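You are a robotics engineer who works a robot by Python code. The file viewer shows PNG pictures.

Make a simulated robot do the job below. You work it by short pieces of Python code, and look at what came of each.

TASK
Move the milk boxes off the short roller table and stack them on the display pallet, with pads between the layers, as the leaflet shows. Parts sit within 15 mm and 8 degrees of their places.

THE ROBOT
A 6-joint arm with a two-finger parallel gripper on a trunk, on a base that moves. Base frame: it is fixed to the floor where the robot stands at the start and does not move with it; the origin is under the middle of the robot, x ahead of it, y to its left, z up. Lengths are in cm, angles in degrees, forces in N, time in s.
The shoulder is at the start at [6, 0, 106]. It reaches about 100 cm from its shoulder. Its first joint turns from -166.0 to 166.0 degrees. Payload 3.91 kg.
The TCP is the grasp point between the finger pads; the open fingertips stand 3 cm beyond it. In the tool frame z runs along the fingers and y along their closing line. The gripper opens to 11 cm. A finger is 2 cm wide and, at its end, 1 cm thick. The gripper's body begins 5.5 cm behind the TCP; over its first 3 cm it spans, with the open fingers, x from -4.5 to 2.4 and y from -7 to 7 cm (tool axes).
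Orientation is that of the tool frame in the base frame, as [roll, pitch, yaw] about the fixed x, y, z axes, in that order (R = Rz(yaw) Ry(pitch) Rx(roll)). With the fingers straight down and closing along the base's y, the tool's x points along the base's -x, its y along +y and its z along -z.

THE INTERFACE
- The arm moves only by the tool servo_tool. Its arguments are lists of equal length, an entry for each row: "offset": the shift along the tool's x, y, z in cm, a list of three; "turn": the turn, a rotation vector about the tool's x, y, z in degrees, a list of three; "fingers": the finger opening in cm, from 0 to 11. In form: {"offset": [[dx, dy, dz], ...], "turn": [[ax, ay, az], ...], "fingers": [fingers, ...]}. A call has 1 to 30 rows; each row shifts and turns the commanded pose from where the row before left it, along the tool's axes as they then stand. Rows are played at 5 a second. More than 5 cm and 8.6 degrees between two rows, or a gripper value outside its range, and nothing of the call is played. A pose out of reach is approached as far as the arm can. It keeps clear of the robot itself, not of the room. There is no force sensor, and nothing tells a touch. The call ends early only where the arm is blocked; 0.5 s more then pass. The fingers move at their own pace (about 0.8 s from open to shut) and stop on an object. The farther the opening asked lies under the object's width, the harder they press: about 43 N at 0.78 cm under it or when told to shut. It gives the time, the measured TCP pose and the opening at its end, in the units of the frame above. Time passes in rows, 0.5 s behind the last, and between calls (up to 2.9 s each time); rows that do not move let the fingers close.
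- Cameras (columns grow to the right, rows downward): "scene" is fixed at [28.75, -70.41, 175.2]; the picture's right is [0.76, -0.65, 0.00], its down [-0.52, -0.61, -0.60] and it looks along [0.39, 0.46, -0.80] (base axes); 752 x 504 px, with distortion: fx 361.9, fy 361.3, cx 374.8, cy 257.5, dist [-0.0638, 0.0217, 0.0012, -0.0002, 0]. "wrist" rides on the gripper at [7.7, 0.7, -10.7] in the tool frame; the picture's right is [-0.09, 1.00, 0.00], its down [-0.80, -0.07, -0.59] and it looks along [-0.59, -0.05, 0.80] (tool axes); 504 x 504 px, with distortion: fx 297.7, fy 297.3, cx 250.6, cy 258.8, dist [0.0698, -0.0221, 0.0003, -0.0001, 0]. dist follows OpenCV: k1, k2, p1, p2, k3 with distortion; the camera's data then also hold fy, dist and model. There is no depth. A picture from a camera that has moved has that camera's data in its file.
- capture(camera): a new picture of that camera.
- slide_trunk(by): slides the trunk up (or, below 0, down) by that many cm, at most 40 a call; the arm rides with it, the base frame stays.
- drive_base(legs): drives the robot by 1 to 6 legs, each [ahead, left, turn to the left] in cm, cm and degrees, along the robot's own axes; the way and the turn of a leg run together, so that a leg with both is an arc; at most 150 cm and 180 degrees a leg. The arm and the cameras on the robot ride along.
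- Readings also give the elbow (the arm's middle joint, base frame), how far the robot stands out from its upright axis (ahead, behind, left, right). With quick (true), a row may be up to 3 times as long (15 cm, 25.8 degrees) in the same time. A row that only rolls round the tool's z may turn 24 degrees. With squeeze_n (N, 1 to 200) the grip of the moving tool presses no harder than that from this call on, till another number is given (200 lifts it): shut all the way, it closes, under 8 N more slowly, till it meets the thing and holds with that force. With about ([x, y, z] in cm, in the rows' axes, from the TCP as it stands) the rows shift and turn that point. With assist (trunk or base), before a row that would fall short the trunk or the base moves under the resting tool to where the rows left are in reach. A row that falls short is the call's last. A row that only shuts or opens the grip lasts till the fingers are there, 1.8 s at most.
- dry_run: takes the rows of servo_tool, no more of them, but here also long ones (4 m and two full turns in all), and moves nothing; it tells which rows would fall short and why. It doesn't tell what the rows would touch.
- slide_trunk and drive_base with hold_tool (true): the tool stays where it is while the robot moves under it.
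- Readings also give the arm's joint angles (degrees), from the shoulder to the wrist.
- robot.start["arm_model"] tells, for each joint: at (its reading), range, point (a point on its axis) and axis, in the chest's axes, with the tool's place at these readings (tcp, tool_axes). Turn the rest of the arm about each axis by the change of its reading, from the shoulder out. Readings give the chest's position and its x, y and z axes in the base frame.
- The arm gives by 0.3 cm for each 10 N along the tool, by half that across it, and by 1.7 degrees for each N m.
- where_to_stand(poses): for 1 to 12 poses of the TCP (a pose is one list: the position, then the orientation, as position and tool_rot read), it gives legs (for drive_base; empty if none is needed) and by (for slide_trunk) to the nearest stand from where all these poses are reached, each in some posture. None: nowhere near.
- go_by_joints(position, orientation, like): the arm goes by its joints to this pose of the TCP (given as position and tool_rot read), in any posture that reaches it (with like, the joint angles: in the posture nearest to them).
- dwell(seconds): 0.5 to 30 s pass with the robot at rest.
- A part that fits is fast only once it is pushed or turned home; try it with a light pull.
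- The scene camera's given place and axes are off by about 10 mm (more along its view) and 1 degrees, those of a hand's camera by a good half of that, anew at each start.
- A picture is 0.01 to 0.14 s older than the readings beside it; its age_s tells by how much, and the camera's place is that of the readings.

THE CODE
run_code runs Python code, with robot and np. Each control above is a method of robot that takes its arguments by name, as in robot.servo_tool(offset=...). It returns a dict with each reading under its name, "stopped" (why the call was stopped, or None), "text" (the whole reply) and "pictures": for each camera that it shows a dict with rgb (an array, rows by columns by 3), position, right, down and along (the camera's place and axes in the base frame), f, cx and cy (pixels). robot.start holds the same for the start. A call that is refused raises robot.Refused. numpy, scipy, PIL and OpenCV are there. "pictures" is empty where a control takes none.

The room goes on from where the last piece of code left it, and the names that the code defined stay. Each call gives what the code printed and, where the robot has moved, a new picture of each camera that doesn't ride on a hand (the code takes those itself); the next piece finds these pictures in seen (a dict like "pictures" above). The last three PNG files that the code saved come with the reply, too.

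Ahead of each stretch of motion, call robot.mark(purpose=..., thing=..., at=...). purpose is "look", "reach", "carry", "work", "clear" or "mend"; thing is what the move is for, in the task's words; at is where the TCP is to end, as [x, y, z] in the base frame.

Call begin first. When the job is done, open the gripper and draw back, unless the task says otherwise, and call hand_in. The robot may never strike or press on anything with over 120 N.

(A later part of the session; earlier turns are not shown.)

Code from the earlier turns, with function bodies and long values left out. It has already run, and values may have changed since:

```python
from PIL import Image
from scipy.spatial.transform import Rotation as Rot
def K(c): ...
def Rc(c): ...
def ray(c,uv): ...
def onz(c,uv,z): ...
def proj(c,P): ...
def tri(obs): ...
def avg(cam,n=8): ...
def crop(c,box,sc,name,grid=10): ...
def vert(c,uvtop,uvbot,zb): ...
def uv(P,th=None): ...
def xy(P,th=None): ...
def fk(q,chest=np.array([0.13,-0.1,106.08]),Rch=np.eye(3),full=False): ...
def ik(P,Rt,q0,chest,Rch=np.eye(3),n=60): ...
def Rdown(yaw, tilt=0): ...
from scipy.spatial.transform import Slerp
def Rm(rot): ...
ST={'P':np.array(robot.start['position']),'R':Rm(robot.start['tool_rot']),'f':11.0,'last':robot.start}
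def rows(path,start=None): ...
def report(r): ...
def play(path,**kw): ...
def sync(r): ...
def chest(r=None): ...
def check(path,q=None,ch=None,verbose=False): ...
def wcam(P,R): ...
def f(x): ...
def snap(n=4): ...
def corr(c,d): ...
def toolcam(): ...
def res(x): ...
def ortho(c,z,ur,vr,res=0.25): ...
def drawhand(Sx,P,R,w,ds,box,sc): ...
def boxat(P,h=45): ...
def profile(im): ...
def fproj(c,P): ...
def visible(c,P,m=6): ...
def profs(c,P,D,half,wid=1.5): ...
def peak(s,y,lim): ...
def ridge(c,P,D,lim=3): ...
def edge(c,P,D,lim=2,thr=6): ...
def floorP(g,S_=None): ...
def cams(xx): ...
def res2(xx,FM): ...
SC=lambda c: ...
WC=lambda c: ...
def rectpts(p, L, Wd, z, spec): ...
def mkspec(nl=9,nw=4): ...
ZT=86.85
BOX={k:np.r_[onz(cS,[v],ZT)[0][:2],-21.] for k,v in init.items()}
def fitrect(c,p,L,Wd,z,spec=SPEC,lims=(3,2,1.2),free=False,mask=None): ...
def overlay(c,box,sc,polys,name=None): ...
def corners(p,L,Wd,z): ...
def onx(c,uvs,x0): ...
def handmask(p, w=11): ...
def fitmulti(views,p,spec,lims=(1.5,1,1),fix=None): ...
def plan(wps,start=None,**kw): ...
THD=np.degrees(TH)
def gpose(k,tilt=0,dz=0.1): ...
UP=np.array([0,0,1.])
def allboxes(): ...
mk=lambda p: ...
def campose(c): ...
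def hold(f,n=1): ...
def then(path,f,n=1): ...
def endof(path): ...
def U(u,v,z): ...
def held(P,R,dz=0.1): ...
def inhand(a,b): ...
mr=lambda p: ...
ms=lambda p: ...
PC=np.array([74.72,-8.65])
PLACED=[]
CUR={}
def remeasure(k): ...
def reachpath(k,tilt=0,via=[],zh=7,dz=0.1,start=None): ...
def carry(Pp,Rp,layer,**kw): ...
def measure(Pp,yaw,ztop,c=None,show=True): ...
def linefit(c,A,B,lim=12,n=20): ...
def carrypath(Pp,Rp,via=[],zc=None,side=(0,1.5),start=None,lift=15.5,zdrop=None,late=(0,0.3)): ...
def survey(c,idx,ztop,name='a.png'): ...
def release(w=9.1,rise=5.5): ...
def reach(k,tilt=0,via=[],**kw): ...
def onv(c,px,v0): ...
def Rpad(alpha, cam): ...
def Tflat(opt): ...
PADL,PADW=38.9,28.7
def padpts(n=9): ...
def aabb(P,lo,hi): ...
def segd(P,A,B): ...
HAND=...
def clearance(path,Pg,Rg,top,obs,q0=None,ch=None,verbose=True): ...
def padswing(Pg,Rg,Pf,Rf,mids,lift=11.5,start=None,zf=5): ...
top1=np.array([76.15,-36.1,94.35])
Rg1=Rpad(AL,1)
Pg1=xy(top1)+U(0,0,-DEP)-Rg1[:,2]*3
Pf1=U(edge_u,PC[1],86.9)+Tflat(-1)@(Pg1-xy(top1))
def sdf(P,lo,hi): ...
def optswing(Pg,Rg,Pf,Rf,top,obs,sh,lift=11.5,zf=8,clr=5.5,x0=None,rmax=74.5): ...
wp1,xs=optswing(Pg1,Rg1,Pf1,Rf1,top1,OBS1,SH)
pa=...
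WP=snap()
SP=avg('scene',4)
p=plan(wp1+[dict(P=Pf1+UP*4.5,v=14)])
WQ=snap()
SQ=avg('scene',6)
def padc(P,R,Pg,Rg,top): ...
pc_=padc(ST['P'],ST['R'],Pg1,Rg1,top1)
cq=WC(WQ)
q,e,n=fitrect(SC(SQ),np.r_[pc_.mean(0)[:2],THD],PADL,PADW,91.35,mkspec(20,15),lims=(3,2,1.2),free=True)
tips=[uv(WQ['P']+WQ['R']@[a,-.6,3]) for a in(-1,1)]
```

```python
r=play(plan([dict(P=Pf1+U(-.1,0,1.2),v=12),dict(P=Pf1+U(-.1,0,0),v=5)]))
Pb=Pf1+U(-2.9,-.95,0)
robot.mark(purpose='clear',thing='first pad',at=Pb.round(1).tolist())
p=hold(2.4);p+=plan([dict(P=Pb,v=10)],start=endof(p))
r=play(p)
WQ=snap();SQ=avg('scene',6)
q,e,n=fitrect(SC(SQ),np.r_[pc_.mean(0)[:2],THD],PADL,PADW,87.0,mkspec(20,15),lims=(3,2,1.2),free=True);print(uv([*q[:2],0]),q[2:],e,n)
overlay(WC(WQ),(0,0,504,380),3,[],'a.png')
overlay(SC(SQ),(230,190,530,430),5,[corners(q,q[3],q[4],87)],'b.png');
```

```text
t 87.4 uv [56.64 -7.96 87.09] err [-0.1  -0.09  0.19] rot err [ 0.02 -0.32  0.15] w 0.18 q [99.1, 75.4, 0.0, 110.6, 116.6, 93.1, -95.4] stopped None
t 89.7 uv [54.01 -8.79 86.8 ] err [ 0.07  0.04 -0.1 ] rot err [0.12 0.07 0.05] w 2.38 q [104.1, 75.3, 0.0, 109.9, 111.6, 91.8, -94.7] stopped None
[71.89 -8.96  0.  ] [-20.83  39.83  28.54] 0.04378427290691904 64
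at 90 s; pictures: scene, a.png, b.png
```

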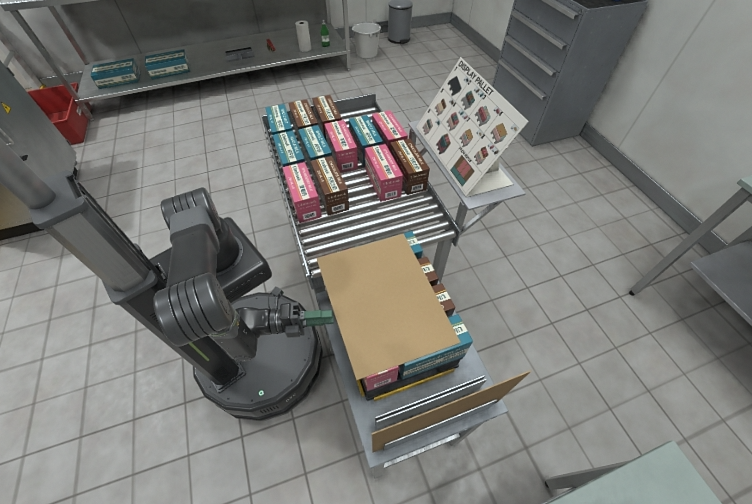

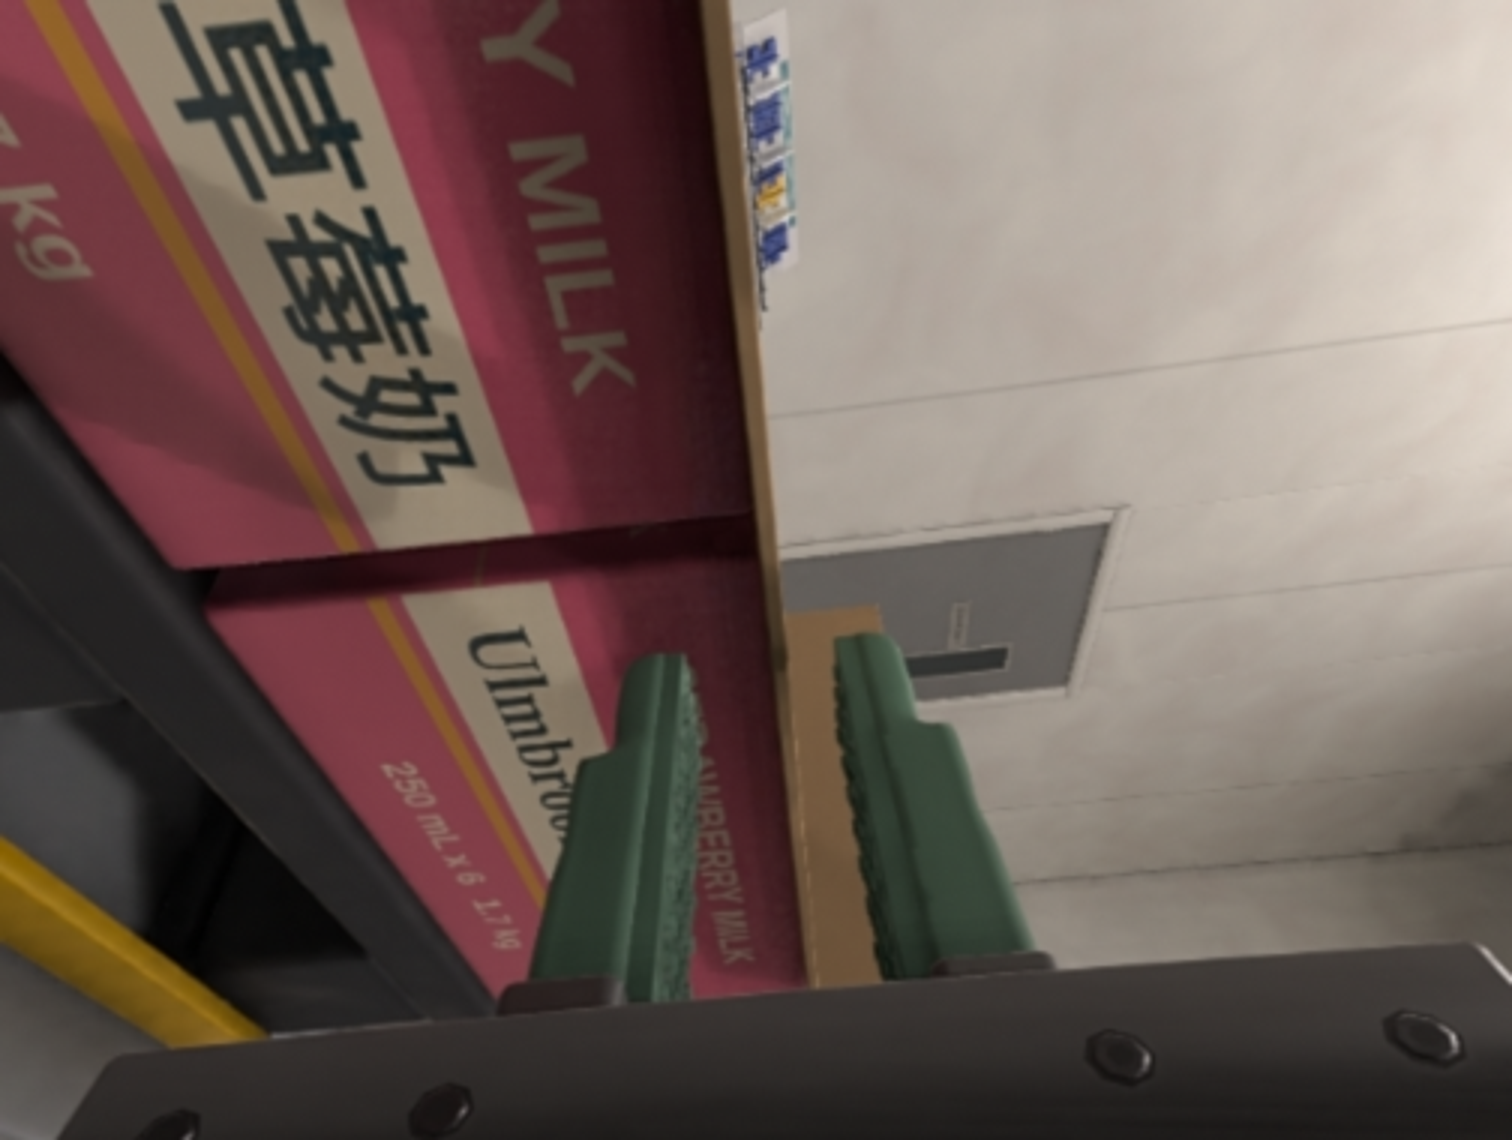

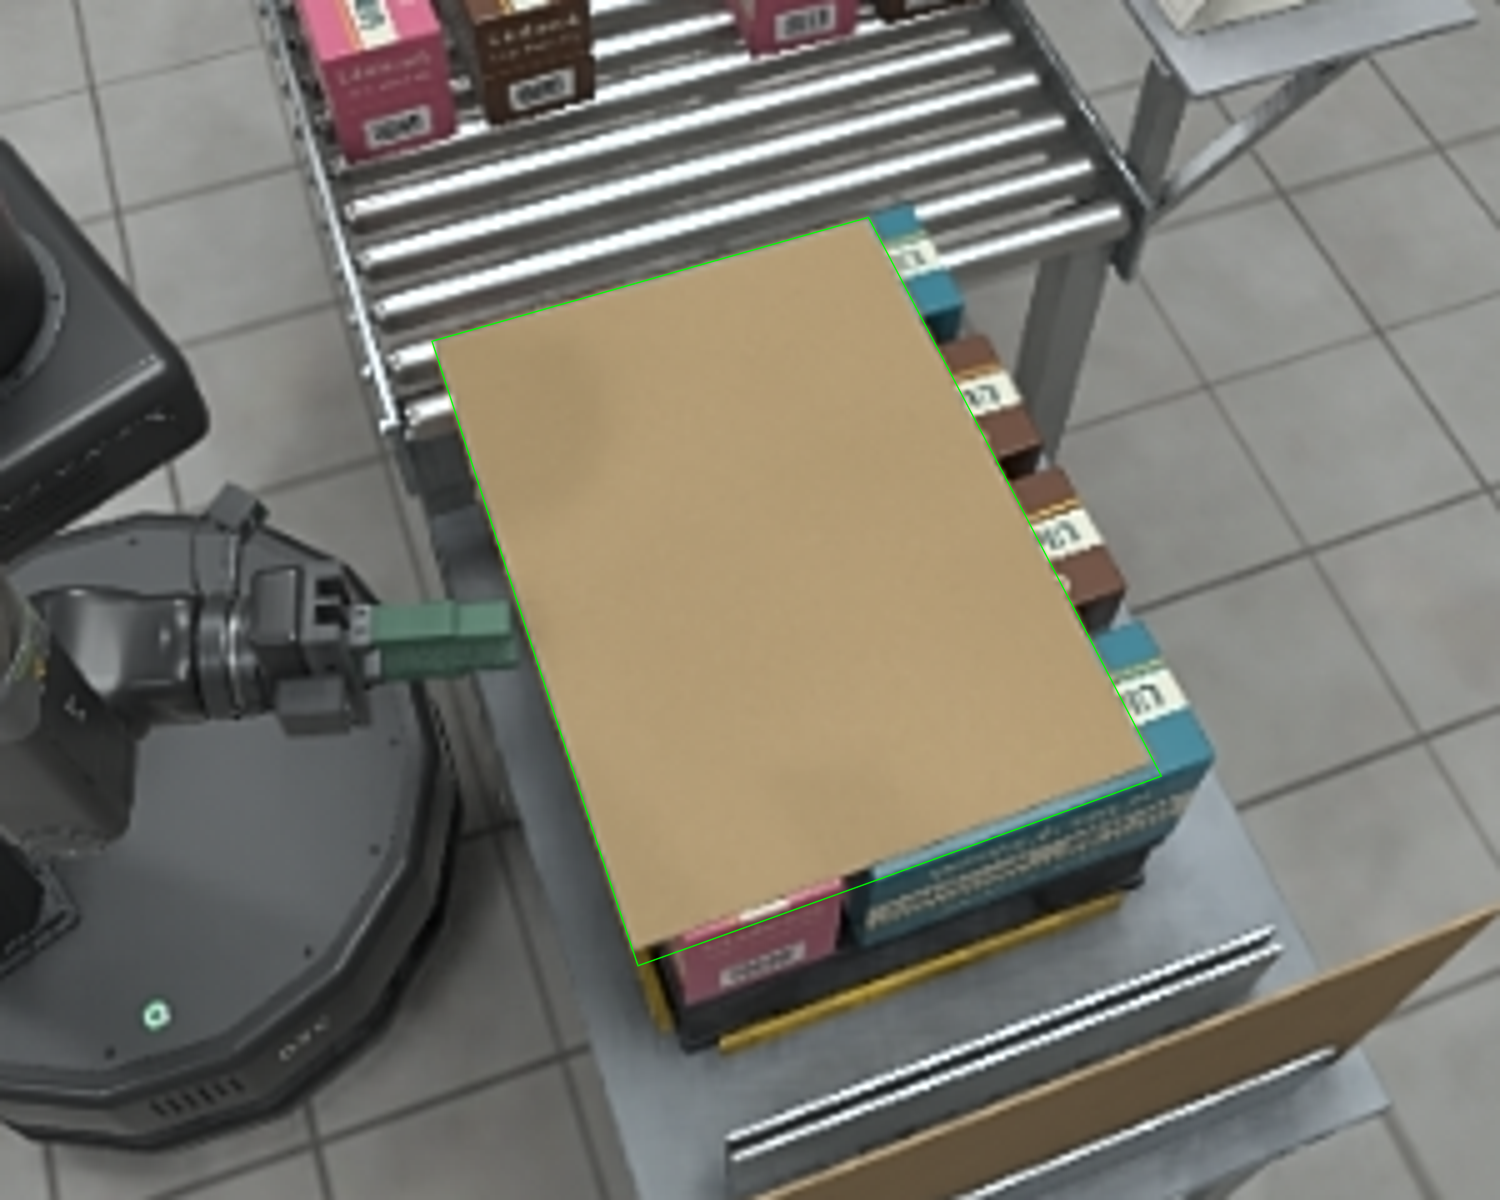

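```python
print(onx(dict(WC(WQ),position=uv(WC(WQ)['position']),right=uv(WC(WQ)['right']),down=uv(WC(WQ)['down']),along=uv(WC(WQ)['along'])),[(700/3-.5,0),(730/3-.5,0),(752/3-.5,500/3),(772/3-.5,500/3)],57.6))
u0=uv(Pf1)[0]
Pe=U(u0+.2,-8.65,88.55)
robot.mark(purpose='work',thing='first pad, slide it flush',at=Pe.round(1).tolist())
r=play(plan([dict(P=U(u0-2.95,-8.7,88.55),r=.3,v=8),dict(P=Pe,v=4)]))
WQ=snap();SQ=avg('scene',6)
def padfit(c,z,u=74.5,v=-8.45):
    q,e,n=fitrect(c,np.r_[U(u,v,0)[:2],THD],38.8,28.5,z,mkspec(20,15),lims=(2,1.5,1.2));print('pad du,dv',uv([*q[:2],0])[:2]-PC,'yaw',round(q[2]-THD,2),e,n);return q
q=padfit(SC(SQ),87.05)
overlay(WC(WQ),(0,0,504,380),2,[],'a.png')
overlay(SC(SQ),(230,190,530,430),5,[corners(q,38.8,28.5,87.05)],'b.png');
```

```text
[[57.6  -0.51 86.96]
 [57.6  -0.54 87.26]
 [57.6  -6.21 86.92]
 [57.6  -6.24 87.22]]
t 91.3 uv [57.12 -8.55 88.65] err [0.08 0.1  0.1 ] rot err [0.12 0.07 0.05] w 2.38 q [98.6, 71.9, 0.0, 111.0, 117.1, 91.2, -92.6] stopped None
pad du,dv [-0.1   0.04] yaw -0.25 0.14196771870745542 66
at 91 s; pictures: scene, a.png, b.png
```

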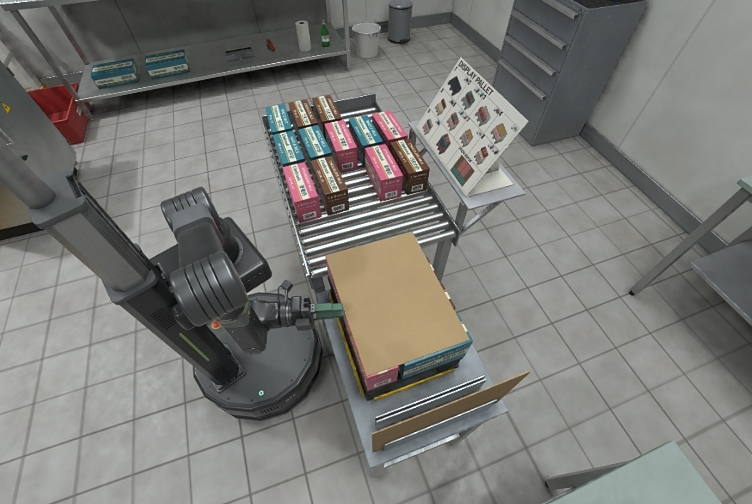

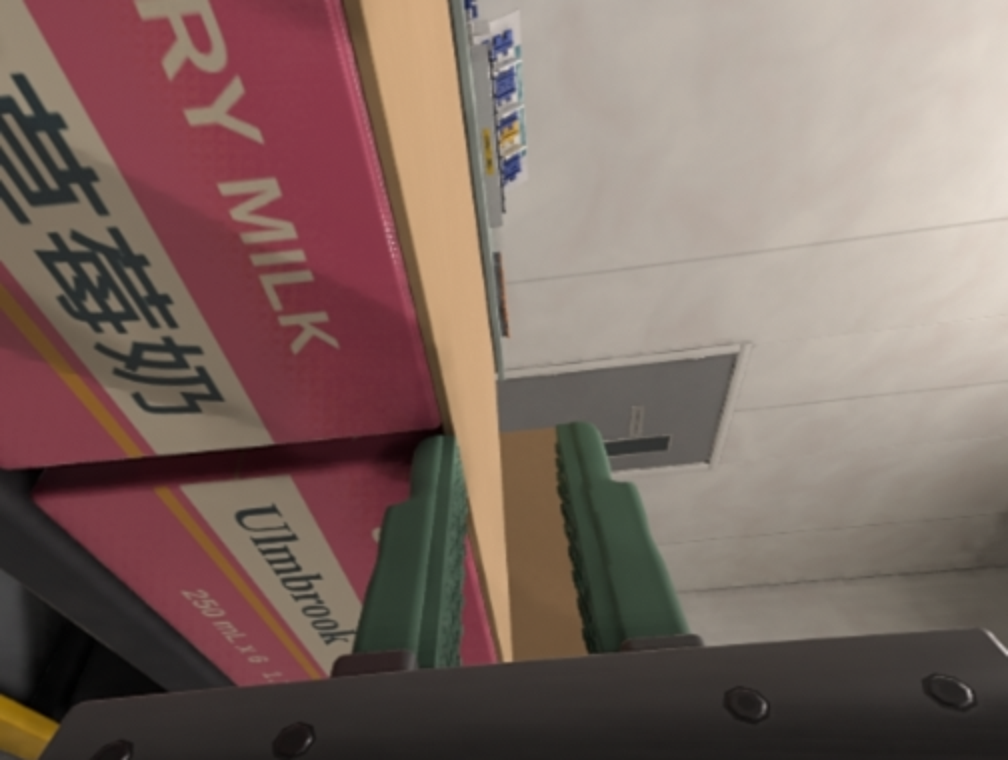

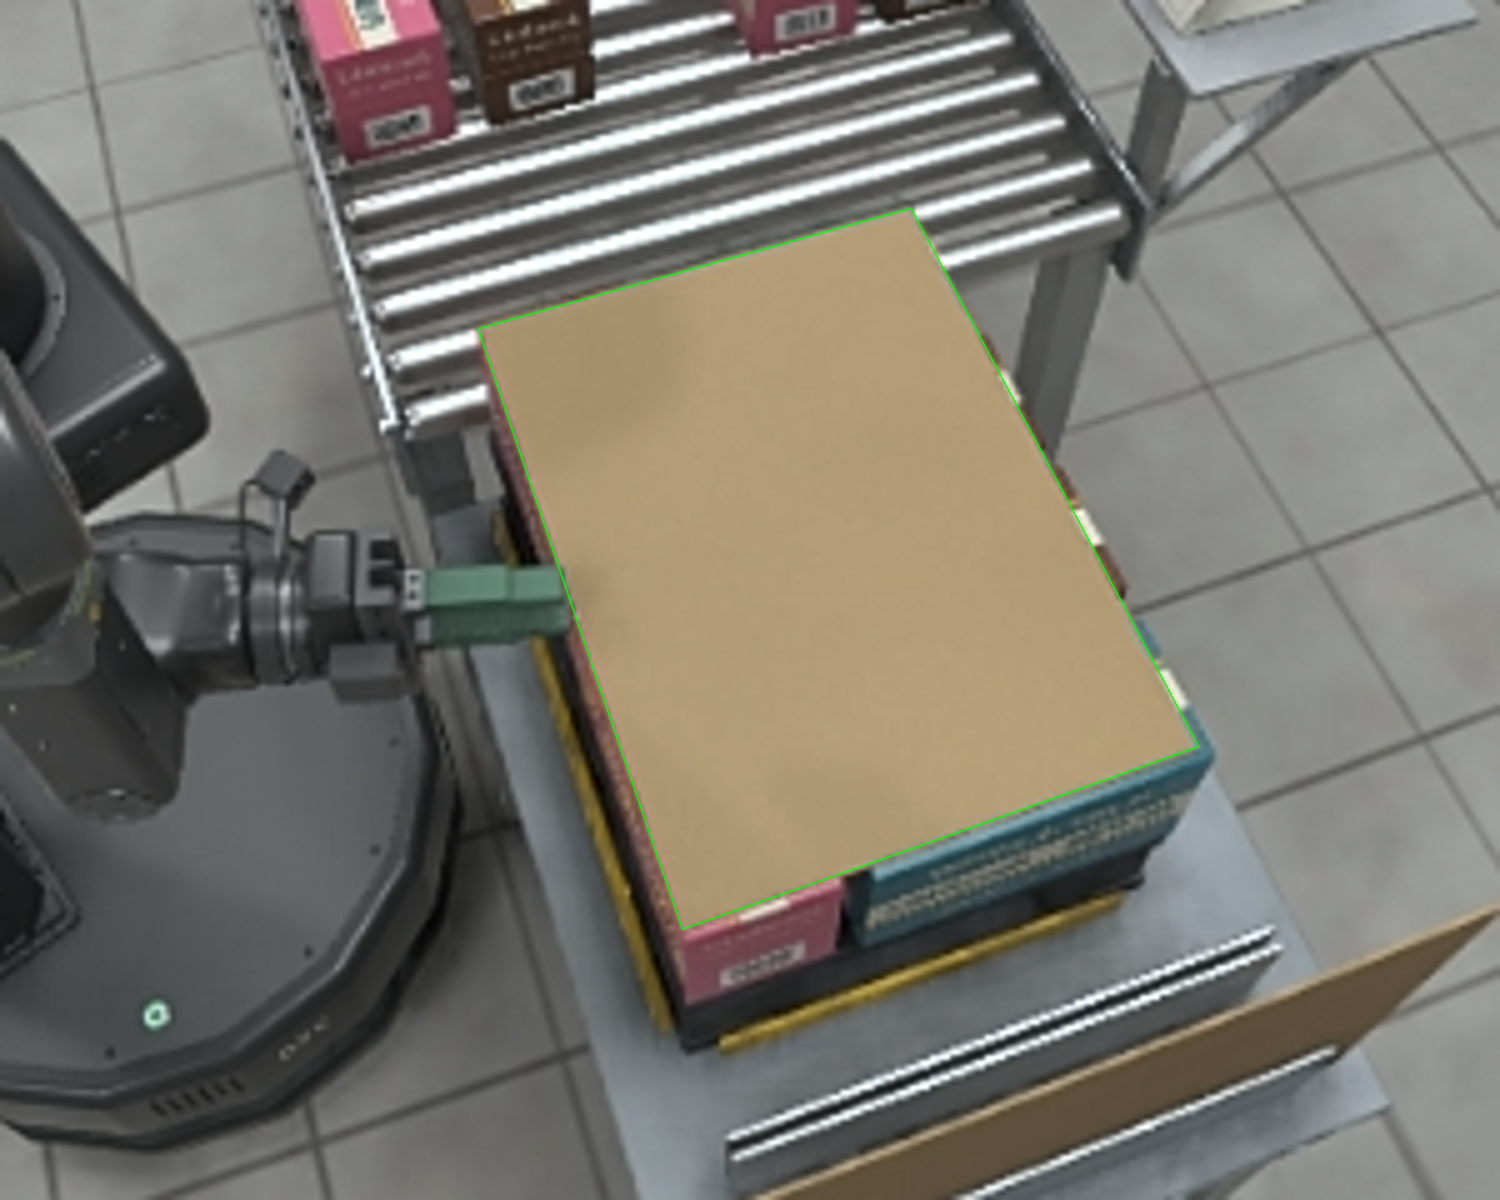

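```python
print(onv(WC(WQ),[(33/2-.5,495/2-.5),(447/2-.5,462/2-.5)],-9.1))
def gtop(top,yaw,tilt=0,dz=.5):
    R=Rdown(yaw,tilt);d=Rot.from_euler('z',yaw,degrees=True).apply([1,0,0])
    return np.array(top,float)+UP*dz-d*1.8*np.sin(np.radians(tilt)),R
def gpose(k,tilt=0,dz=.5):
    b=BOX[k];return gtop([b[0],b[1],ZT],b[2]+90,tilt,dz)
k=(2,2);remeasure(k)
Pg,Rg=gpose(k);sl=Slerp([0,1],Rot.from_matrix([ST['R'],Rg]));print(np.degrees((Rot.from_matrix(Rg@ST['R'].T)).magnitude()))
clr=plan([dict(P=ST['P']+U(-1.5,0,.3),r=1,v=10),dict(P=ST['P']+U(-1.6,0,6),v=16)])
via=[dict(P=U(61,-2,101),R=sl(.33).as_matrix(),r=8),dict(P=U(70,20,100),R=sl(.7).as_matrix(),r=12)]
p,_=reachpath(k,0,via,dz=.5,start=endof(clr));Q=check(clr+p,verbose=True)
print([round(min((P+HAND@R.T)[:,2]),1) for P,R,f in p])
print(robot.dry_run(**rows((clr+p)[1::2]))['text'])
```

```text
[[60.09 -9.1  75.93]
 [59.85 -9.1  86.8 ]]
remeasure (2, 2) [0.01 0.  ] 0.22 res 0.1 25
168.45377503635302
rows 31 max ik err 66.78 min [-17.  18.   0.  90.  -1.  15. -93.] max [101.  72.   0. 152. 164.  91. -36.] max step [  9.  14.   0.  53. 165.  36.   7.]
[[100.  72.   0. 111. 115.  91. -93.]
 [101.  68.   0. 113. 114.  91. -91.]
 [101.  63.   0. 115. 114.  89. -89.]
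 [101.  61.   0. 116. 114.  89. -87.]
 [101.  61.   0. 117. 116.  89. -87.]
 [ 99.  60.   0. 120. 121.  89. -86.]
 [ 96.  59.   0. 124. 130.  90. -83.]
 [ 92.  57.   0. 129. 140.  90. -79.]
 [ 86.  55.   0. 133. 150.  90. -73.]
 [ 79.  51.   0. 136. 162.  87. -67.]
 [ 72.  47.   0. 139. 164.  82. -60.]
 [ 65.  42.   0. 141. 164.  76. -55.]
 [ 55.  36.   0. 145. 164.  70. -51.]
 [ 46.  31.   0. 148. 164.  64. -47.]
 [ 37.  27.   0. 151. 164.  59. -44.]
 [ 29.  25.   0. 152. 164.  55. -42.]
 [ 21.  23.   0. 152. 164.  52. -40.]
 [ 15.  21.   0. 152. 164.  48. -38.]
 [ 10.  20.   0. 152. 164.  43. -37.]
 [  6.  19.   0. 152. 164.  38. -36.]
 [  2.  18.   0. 152. 164.  32. -36.]
 [ -0.  19.   0. 152. 164.  27. -40.]
 [ -3.  20.   0. 149. 164.  23. -41.]
 [ -5.  22.   0. 147. 164.  19. -44.]
 [ -7.  25.   0. 144. 164.  15. -51.]
 [-15.  39.   0.  90.  -1.  52. -55.]
 [-16.  42.   0.  90.  -0.  48. -54.]
 [-17.  45.   0.  91.  -0.  45. -54.]
 [-17.  47.   0.  91.  -0.  42. -54.]
 [-17.  48.   0.  91.  -0.  41. -54.]
 [-17.  48.   0.  91.  -0.  41. -54.]]
[np.float64(87.7), np.float64(88.1), np.float64(88.8), np.float64(89.6), np.float64(90.5), np.float64(91.4), np.float64(92.4), np.float64(93.3), np.float64(94.6), np.float64(95.6), np.float64(96.4), np.float64(97.1), np.float64(97.9), np.float64(98.7), np.float64(99.4), np.float64(100.2), np.float64(100.7), np.float64(101.1), np.float64(101.5), np.float64(101.7), np.float64(101.8), np.float64(101.2), np.float64(98.9), np.float64(96.2), np.float64(94.0), np.float64(92.8), np.float64(92.8)]
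would fall short: row 6, 7, 8, 9, 10, 11, 12, 13, 14, 15 (row 6: joint 4 at its end (1 is at the shoulder); short by 2.7 cm and 15.0 degrees; another posture of the arm reaches the last pose; with assist the robot looks for a place from which the rows are in reach)
at 91 s; pictures: scene
```

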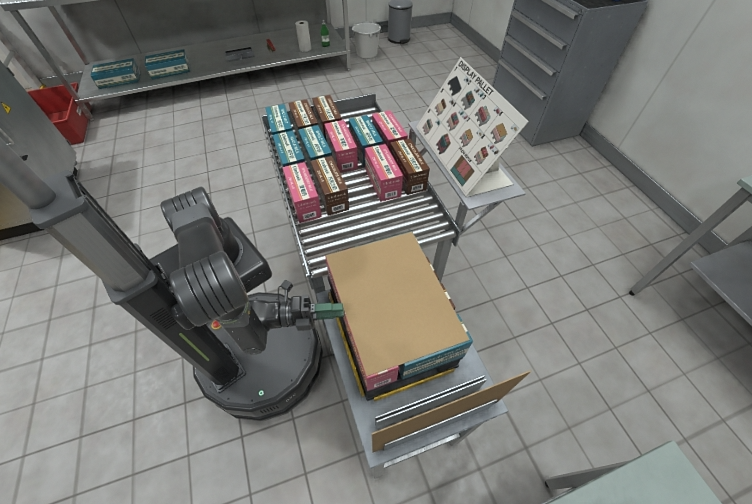

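```python
BH=10.95
def jvia(q0,q1,ss,zmin,ch=None):
    c,Rch=ch or chest();out=[]
    for s,zm in zip(ss,zmin):
        P,R=fk(q0+(q1-q0)*s,c,Rch);P=P.copy();P[2]=max(P[2],zm);out.append(dict(P=P,R=R,r=8));print(s,uv(P),uv(R[:,2]))
    return out
q0=check(clr)[-1];q1=ik(Pg+UP*9,Rg,[-10,40,0,90,0,50,-60],*chest())[0];print(q0,q1)
via=jvia(q0,q1,[.2,.4,.6,.8],[97,99,100,99])
p,_=reachpath(k,0,via,dz=.5,start=endof(clr));Q=check(clr+p)
print([round(float(min((P+HAND@R.T)[:,2])),1) for P,R,f in p]);print(len(p))
print(robot.dry_run(**rows((clr+p)[1::2]))['text'])
```

```text
rows 4 max ik err 0.00 min [100.  61.   0. 111. 114.  89. -93.] max [101.  72.   0. 116. 115.  91. -87.] max step [1. 5. 0. 2. 1. 1. 3.]
[101.49  61.23   0.   115.76 114.33  88.75 -87.37] [-16.59  38.67   0.    89.    -0.08  52.42 -53.87]
0.2 [62.84  7.1  97.  ] [ 0.86  0.49 -0.14]
0.4 [62.68 18.89 99.  ] [ 0.31  0.87 -0.38]
0.6 [ 62.68  25.36 100.  ] [-0.21  0.71 -0.68]
0.8 [66.85 32.4  99.  ] [-0.32  0.27 -0.91]
rows 36 max ik err 0.00 min [-17.  33.   0.  90.  -0.  41. -93.] max [101.  72.   0. 116. 115.  91. -54.] max step [5. 5. 0. 2. 5. 4. 3.]
[87.7, 88.0, 88.5, 89.0, 89.6, 90.2, 90.8, 91.4, 92.1, 92.8, 93.5, 94.2, 94.9, 95.7, 96.5, 97.2, 97.9, 98.5, 99.1, 99.7, 100.2, 100.6, 101.0, 101.3, 101.5, 101.6, 101.2, 99.0, 96.2, 94.0, 92.8, 92.8]
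32
every row is in reach
at 91 s; pictures: scene
```

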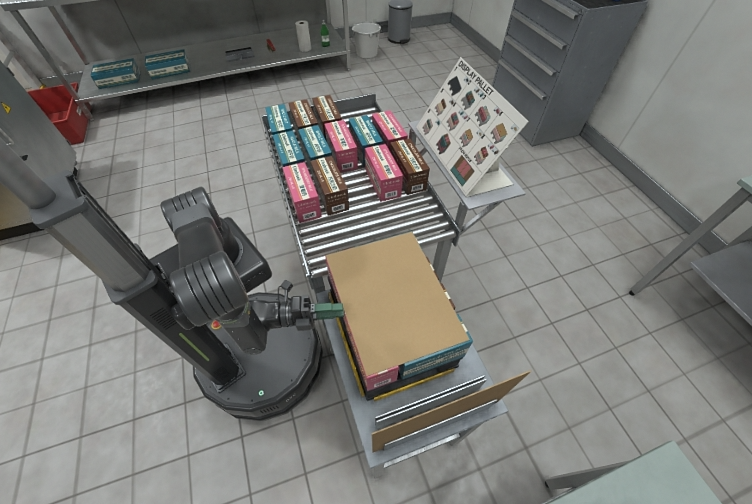

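```python
R1=fk(q0+(q1-q0)*.1,*chest())[1]
clr=plan([dict(P=ST['P']+U(-1.5,0,.3),r=1,v=10),dict(P=ST['P']+U(-1.6,1,5),v=18,r=3),dict(P=U(59,-1,98),R=R1)])
via=jvia(q0,q1,[.25,.42,.6,.8],[99.5,100,100,99])
p,_=reachpath(k,0,via,dz=.5,start=endof(clr));Q=check(clr+p);print(len(p))
assert len(p)<=30
robot.mark(purpose='clear',thing='first pad',at=clr[-1][0].round(1).tolist())
play(clr)
reach(k,0,via,dz=.5)
def target(du,dv,ztop,cross,tilt=0,dz=.5):
    return gtop(U(PC[0]+du,PC[1]+dv,ztop),THD+(90 if cross else 0),tilt,dz)
ZT2=86.8+.3+BH   # top of layer 2
# grip height is measured from ZT; the box's top ends at ZT2
Pp,Rp=target(10.0,-10.05,ZT2,True)
carry(Pp,Rp,2,zc=104.5,side=(0,1.0),late=(0,0))
Image.fromarray(CUR['W2']['rgb']).resize((1008,1008)).save('a.png')
```

```text
0.25 [63.22 10.62 99.5 ] [ 0.75  0.63 -0.19]
0.42 [ 62.55  19.72 100.  ] [ 0.25  0.88 -0.41]
0.6 [ 62.68  25.36 100.  ] [-0.21  0.71 -0.68]
0.8 [66.85 32.4  99.  ] [-0.32  0.27 -0.91]
rows 37 max ik err 0.00 min [-17.  33.   0.  90.  -0.  41. -93.] max [101.  72.   0. 117. 115.  91. -54.] max step [5. 5. 0. 3. 5. 4. 4.]
30
t 93.0 uv [59.11 -1.02 97.93] err [ 0.11 -0.02 -0.07] rot err [ 0.18 -0.1   0.12] w 2.38 q [92.1, 51.6, 0.0, 115.2, 100.1, 84.7, -78.6] stopped None
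rows 30 max ik err 0.00 min [-17.  33.   0.  90.  -0.  41. -78.] max [ 91.  51.   0. 115.  99.  84. -54.] max step [5. 3. 0. 2. 5. 4. 3.]
t 99.9 uv [70.97 46.57 87.16] err [-0.12  0.23 -0.19] rot err [-0.11  0.3  -0.31] w 8.59 q [-16.5, 48.3, 0.0, 91.2, 0.3, 40.8, -54.0] stopped None
rows 23 max ik err 0.01 min [ -16.   29.    0.   39.    0.   42. -121.] max [ 52.  61.   0.  91.   0.  83. -54.] max step [6. 5. 0. 8. 0. 5. 6.]
t 105.7 uv [ 84.74 -18.85  98.56] err [ 0.02 -0.15  0.01] rot err [0.4  0.3  0.05] w 8.59 q [51.8, 59.9, 0.0, 42.4, 0.1, 77.9, -120.9] stopped None
slip px [0.11 0.11]
at 106 s; pictures: scene, a.png
```

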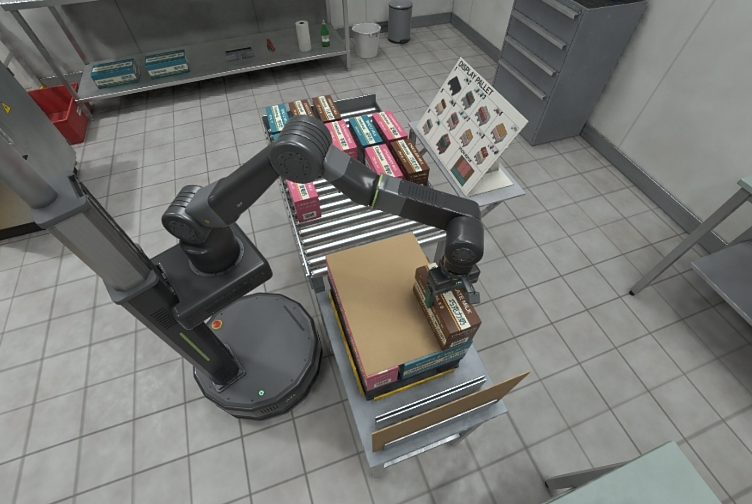

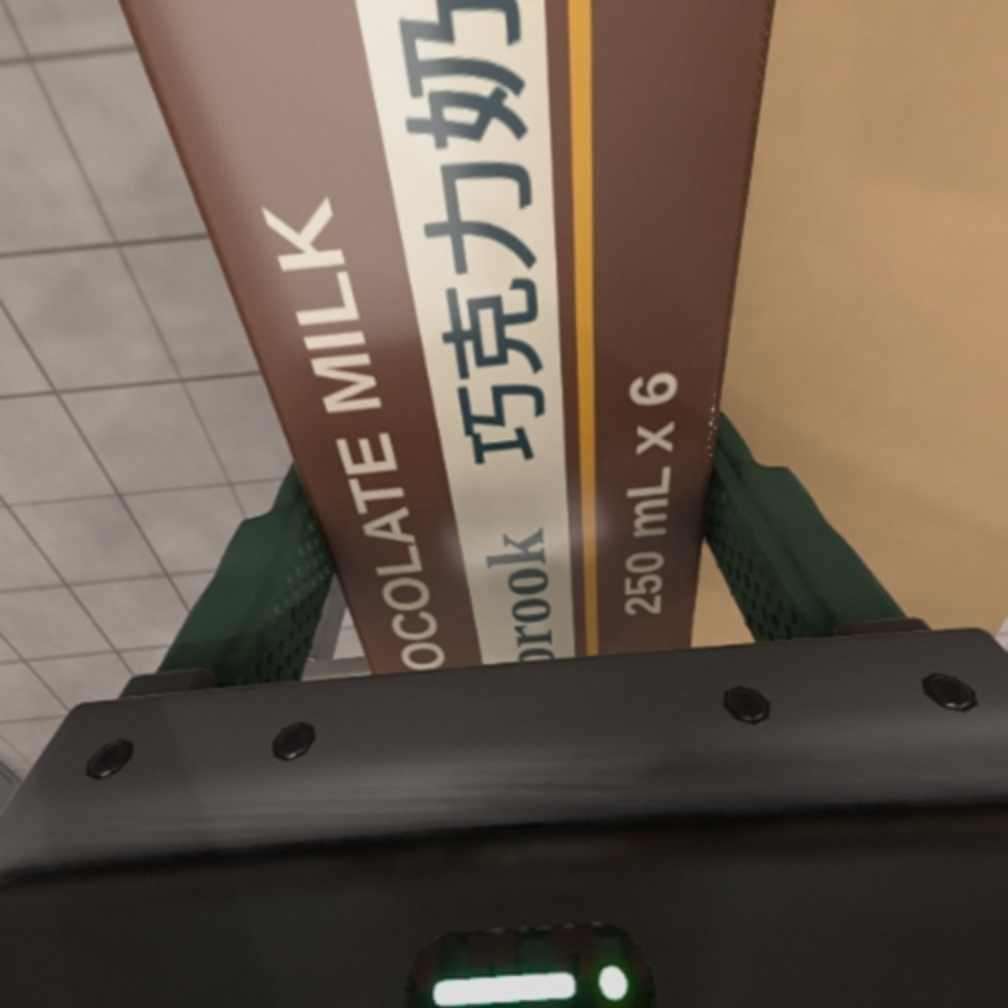

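```python
r=play(plan([dict(P=ST['P']-UP*.55,v=4)]))
w=snap(1);print(campose(w)[0]-ST['P'],campose(CUR['W2'])[0]-CUR['W2']['Pc'],campose(CUR['W'])[0]-CUR['W']['Pc'],inhand(CUR['W'],w))
```

```text
t 106.2 uv [ 84.68 -18.74  98.53] err [-0.04 -0.04  0.53] rot err [-0.1   0.2   0.05] w 8.59 q [51.7, 60.0, 0.0, 42.6, -0.2, 77.4, -120.7] stopped None
[-0.03 -0.08  0.27] [-0.05  0.05 -0.15] [ 0.18  0.18 -0.28] (array([0.03, 0.02], dtype=float32), array([0.1 , 0.16], dtype=float32))
at 106 s; pictures: scene
```

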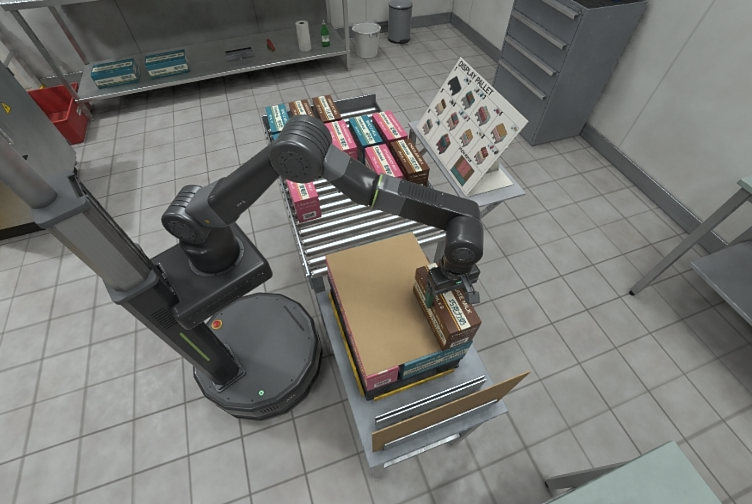

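```python
ZT2=97.95
remeasure((4,2))
def release(w=9.1,rise=5.5,sq=5):
    robot.mark(purpose='clear',thing=CUR['name'],at=(ST['P']+UP*rise).round(1).tolist())
    p=hold(w);p+=plan([dict(P=ST['P']+UP*rise,v=16)],start=endof(p));return play(p,squeeze_n=sq)
st=dict(P=ST['P']+UP*6,R=ST['R'],f=9.75)
p,Pg=reachpath((4,2),20,dz=.6,start=st);Q=check(p)
Pp,Rp=target(10.0,10.1,ZT2,True,20,.6)
p2=carrypath(Pp,Rp,start=endof(p),via=[dict(P=U(81,24,104.5),r=12)],zc=104.5,side=(0,1.5),late=(0,.4));check(p2,Q[-1])
print(robot.dry_run(**rows([(st['P'],st['R'],9.75)]+p[2::3]+[p[-1]]+p2[1::2]))['text'])
```

```text
remeasure (4, 2) [-0.03  0.09] 0.02 res 0.11 19
rows 29 max ik err 0.01 min [ -39.   36.    0.   32.    0.   55. -120.] max [ 51.  74.   0.  84.  13.  83. -35.] max step [5. 5. 0. 8. 1. 3. 4.]
rows 27 max ik err 0.01 min [ -39.   34.    0.   29.   11.   58. -116.] max [ 42.  73.   0.  78.  22.  83. -34.] max step [ 5.  5.  0. 10.  1.  4.  5.]
every row is in reach
at 106 s; pictures: scene
```

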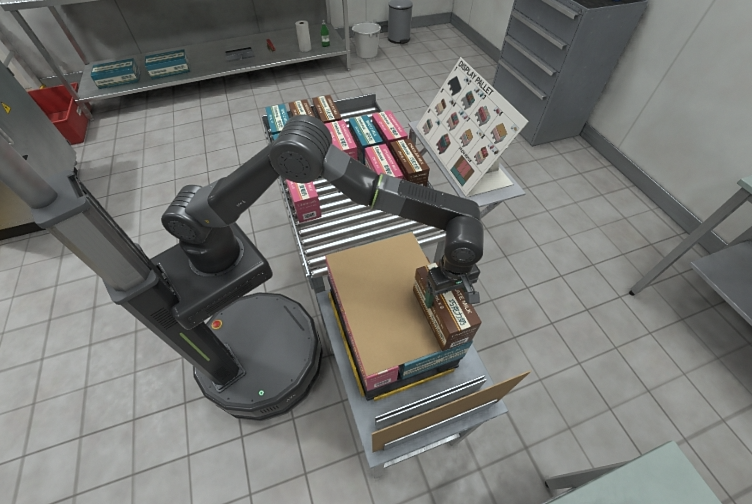

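```python
release(9.75,6,200)
reach((4,2),20,dz=.6)
a=CUR['W']['rgb']
carry(Pp,Rp,2,via=[dict(P=U(81,24,104.5),r=12)],zc=104.5,side=(0,1.5),late=(0,.4))
Image.fromarray(np.hstack([a,CUR['W2']['rgb']])).resize((1512,756)).save('a.png')
```

```text
t 108.1 uv [ 84.68 -18.64 103.93] err [-0.04  0.06 -0.07] rot err [-0.1   0.1   0.05] w 9.79 q [51.6, 57.4, 0.0, 38.6, -0.1, 83.9, -120.6] stopped None
rows 29 max ik err 0.01 min [ -39.   36.    0.   33.    0.   55. -120.] max [ 51.  73.   0.  83.  13.  83. -36.] max step [5. 5. 0. 8. 1. 3. 4.]
t 114.7 uv [70.97 88.56 87.42] err [-0.12  0.21 -0.03] rot err [-0.2  -0.29  0.03] w 8.6 q [-38.7, 73.0, 0.0, 33.7, 12.0, 56.4, -36.5] stopped None
rows 27 max ik err 0.01 min [ -38.   34.    0.   30.   11.   58. -116.] max [ 42.  72.   0.  78.  22.  84. -34.] max step [ 5.  5.  0. 10.  1.  4.  5.]
t 120.5 uv [84.59  0.69 98.78] err [-0.13 -0.14  0.23] rot err [ 0.2  -0.28  0.15] w 8.6 q [42.3, 51.2, 0.0, 58.1, 19.1, 78.7, -116.8] stopped None
slip px [0.33 0.24]
at 120 s; pictures: scene, a.png
```

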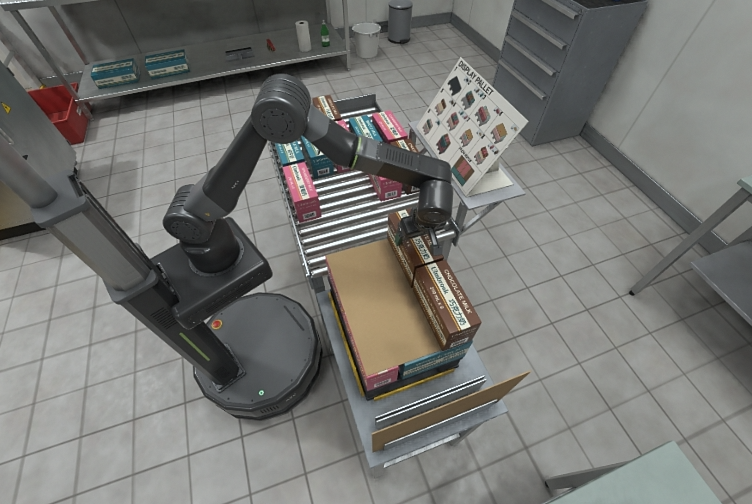

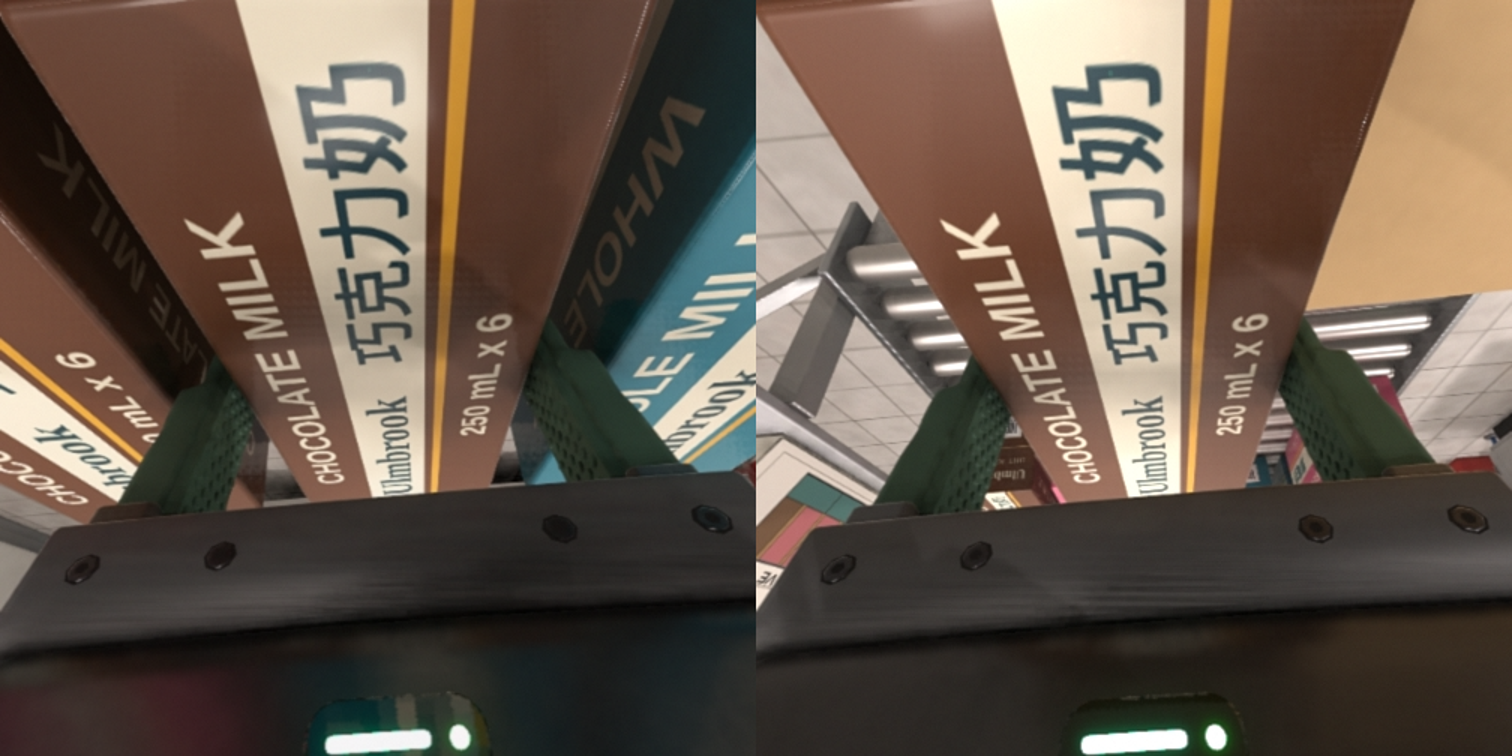

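```python
STACK=[((60.2,-28.9,0),(89.8,11.3,87.1)),((80.4,-28.5,0),(89.1,11.2,98.2))]
FIXED=[((110.3,12,80),(135,65,88.5)),((112,17,88),(135,60,100)),((118,17,100),(135,60,116)),((53,12,0),(110,103,78)),((53,99,0),(110,103,85))]
PAD2=[((56.7,-42.4,0),(95.6,-41.8,94.5))]
def tableboxes(skip):
    done={x[0] for x in PLACED}|{skip};o=[]
    for kk,b in BOX.items():
        if kk in done: continue
        c_=uv([b[0],b[1],0]);o.append(((c_[0]-4.5,c_[1]-9.9,0),(c_[0]+4.5,c_[1]+9.9,86.9)))
    return o
g=np.array([[a,b,c_] for a in np.linspace(-9.75,9.75,11) for b in np.linspace(-4.3,4.3,5) for c_ in (0,-5.5,-BH)])
def boxclear(p,k,Pg,Rg):
    b=BOX[k];W=np.array([b[0],b[1],ZT])+g@Rot.from_euler('z',b[2]+90,degrees=True).as_matrix().T;loc=(W-Pg)@Rg
    A=STACK+PAD2;B=tableboxes(k)+FIXED
    print('stack',[round(float(min(sdf(uv(P+loc@R.T),*o).min() for o in A)),1) for P,R,f in p])
    print('table',[round(float(min(sdf(uv(P+loc@R.T),*o).min() for o in B)),1) for P,R,f in p])
def addstack(du,dv,ztop,cross):
    a,b=(4.3,9.75) if cross else (9.75,4.3);STACK.append(((PC[0]+du-a,PC[1]+dv-b,0),(PC[0]+du+a,PC[1]+dv+b,ztop+.15)))
release(9.75,6,200)
remeasure((2,1))
reach((2,1),0,dz=.6,via=[dict(P=U(78,16,103.5),R=Rdown(THD+90,12),r=10)])
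c=SC(avg('scene',4));survey(c,[6,7],98.1)
Pp,Rp=target(-4.5,-15.45,ZT2,False,0,.6)
kw=dict(via=[dict(P=U(64,12,105),R=Rdown(THD+35),r=12)],zc=105,side=(-1.8,1.0),late=(-.5,0))
p=carrypath(Pp,Rp,**kw);check(p);boxclear(p,(2,1),ST['P'],ST['R'])
```

```text
t 122.3 uv [ 84.61   1.06 104.56] err [-0.11  0.23  0.01] rot err [ 0.2  -0.19  0.18] w 9.81 q [42.1, 47.7, 0.0, 54.7, 18.8, 85.2, -114.4] stopped None
remeasure (2, 1) [-0.03  0.05] -0.03 res 0.09 23
rows 17 max ik err 0.00 min [ -26.   27.    0.   56.   -0.   31. -113.] max [ 41.  47.   0. 107.  18.  84. -44.] max step [8. 4. 0. 8. 2. 5. 9.]
t 126.7 uv [60.19 46.65 87.65] err [-0.18  0.26  0.2 ] rot err [-0.2   0.1   0.06] w 8.6 q [-26.3, 41.5, 0.0, 107.3, -0.1, 31.4, -43.7] stopped None
box at du,dv [ 10.14 -10.34] yaw 0.4 res 0.09 26
box at du,dv [9.98 9.83] yaw 0.4 res 0.03 24
rows 24 max ik err 0.01 min [-26.  15.   0.  60.   0.  33. -46.] max [ 64.  51.   0. 109.   0.  74. -41.] max step [8. 5. 0. 8. 0. 6. 2.]
stack [25.3, 25.3, 25.3, 25.4, 24.3, 19.9, 15.2, 11.0, 7.5, 5.8, 6.0, 6.1, 5.4, 4.7, 4.1, 3.6, 3.2, 2.8, 2.4, 2.0, 1.1, 0.9, 0.5, -0.1]
table [-1.0, 1.6, 1.6, 1.7, 5.0, 8.2, 12.1, 14.3, 14.6, 14.8, 15.1, 15.2, 15.4, 15.4, 16.3, 18.6, 22.0, 26.1, 30.6, 34.2, 34.2, 33.6, 33.3, 33.0]
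at 127 s; pictures: scene, a.png
```

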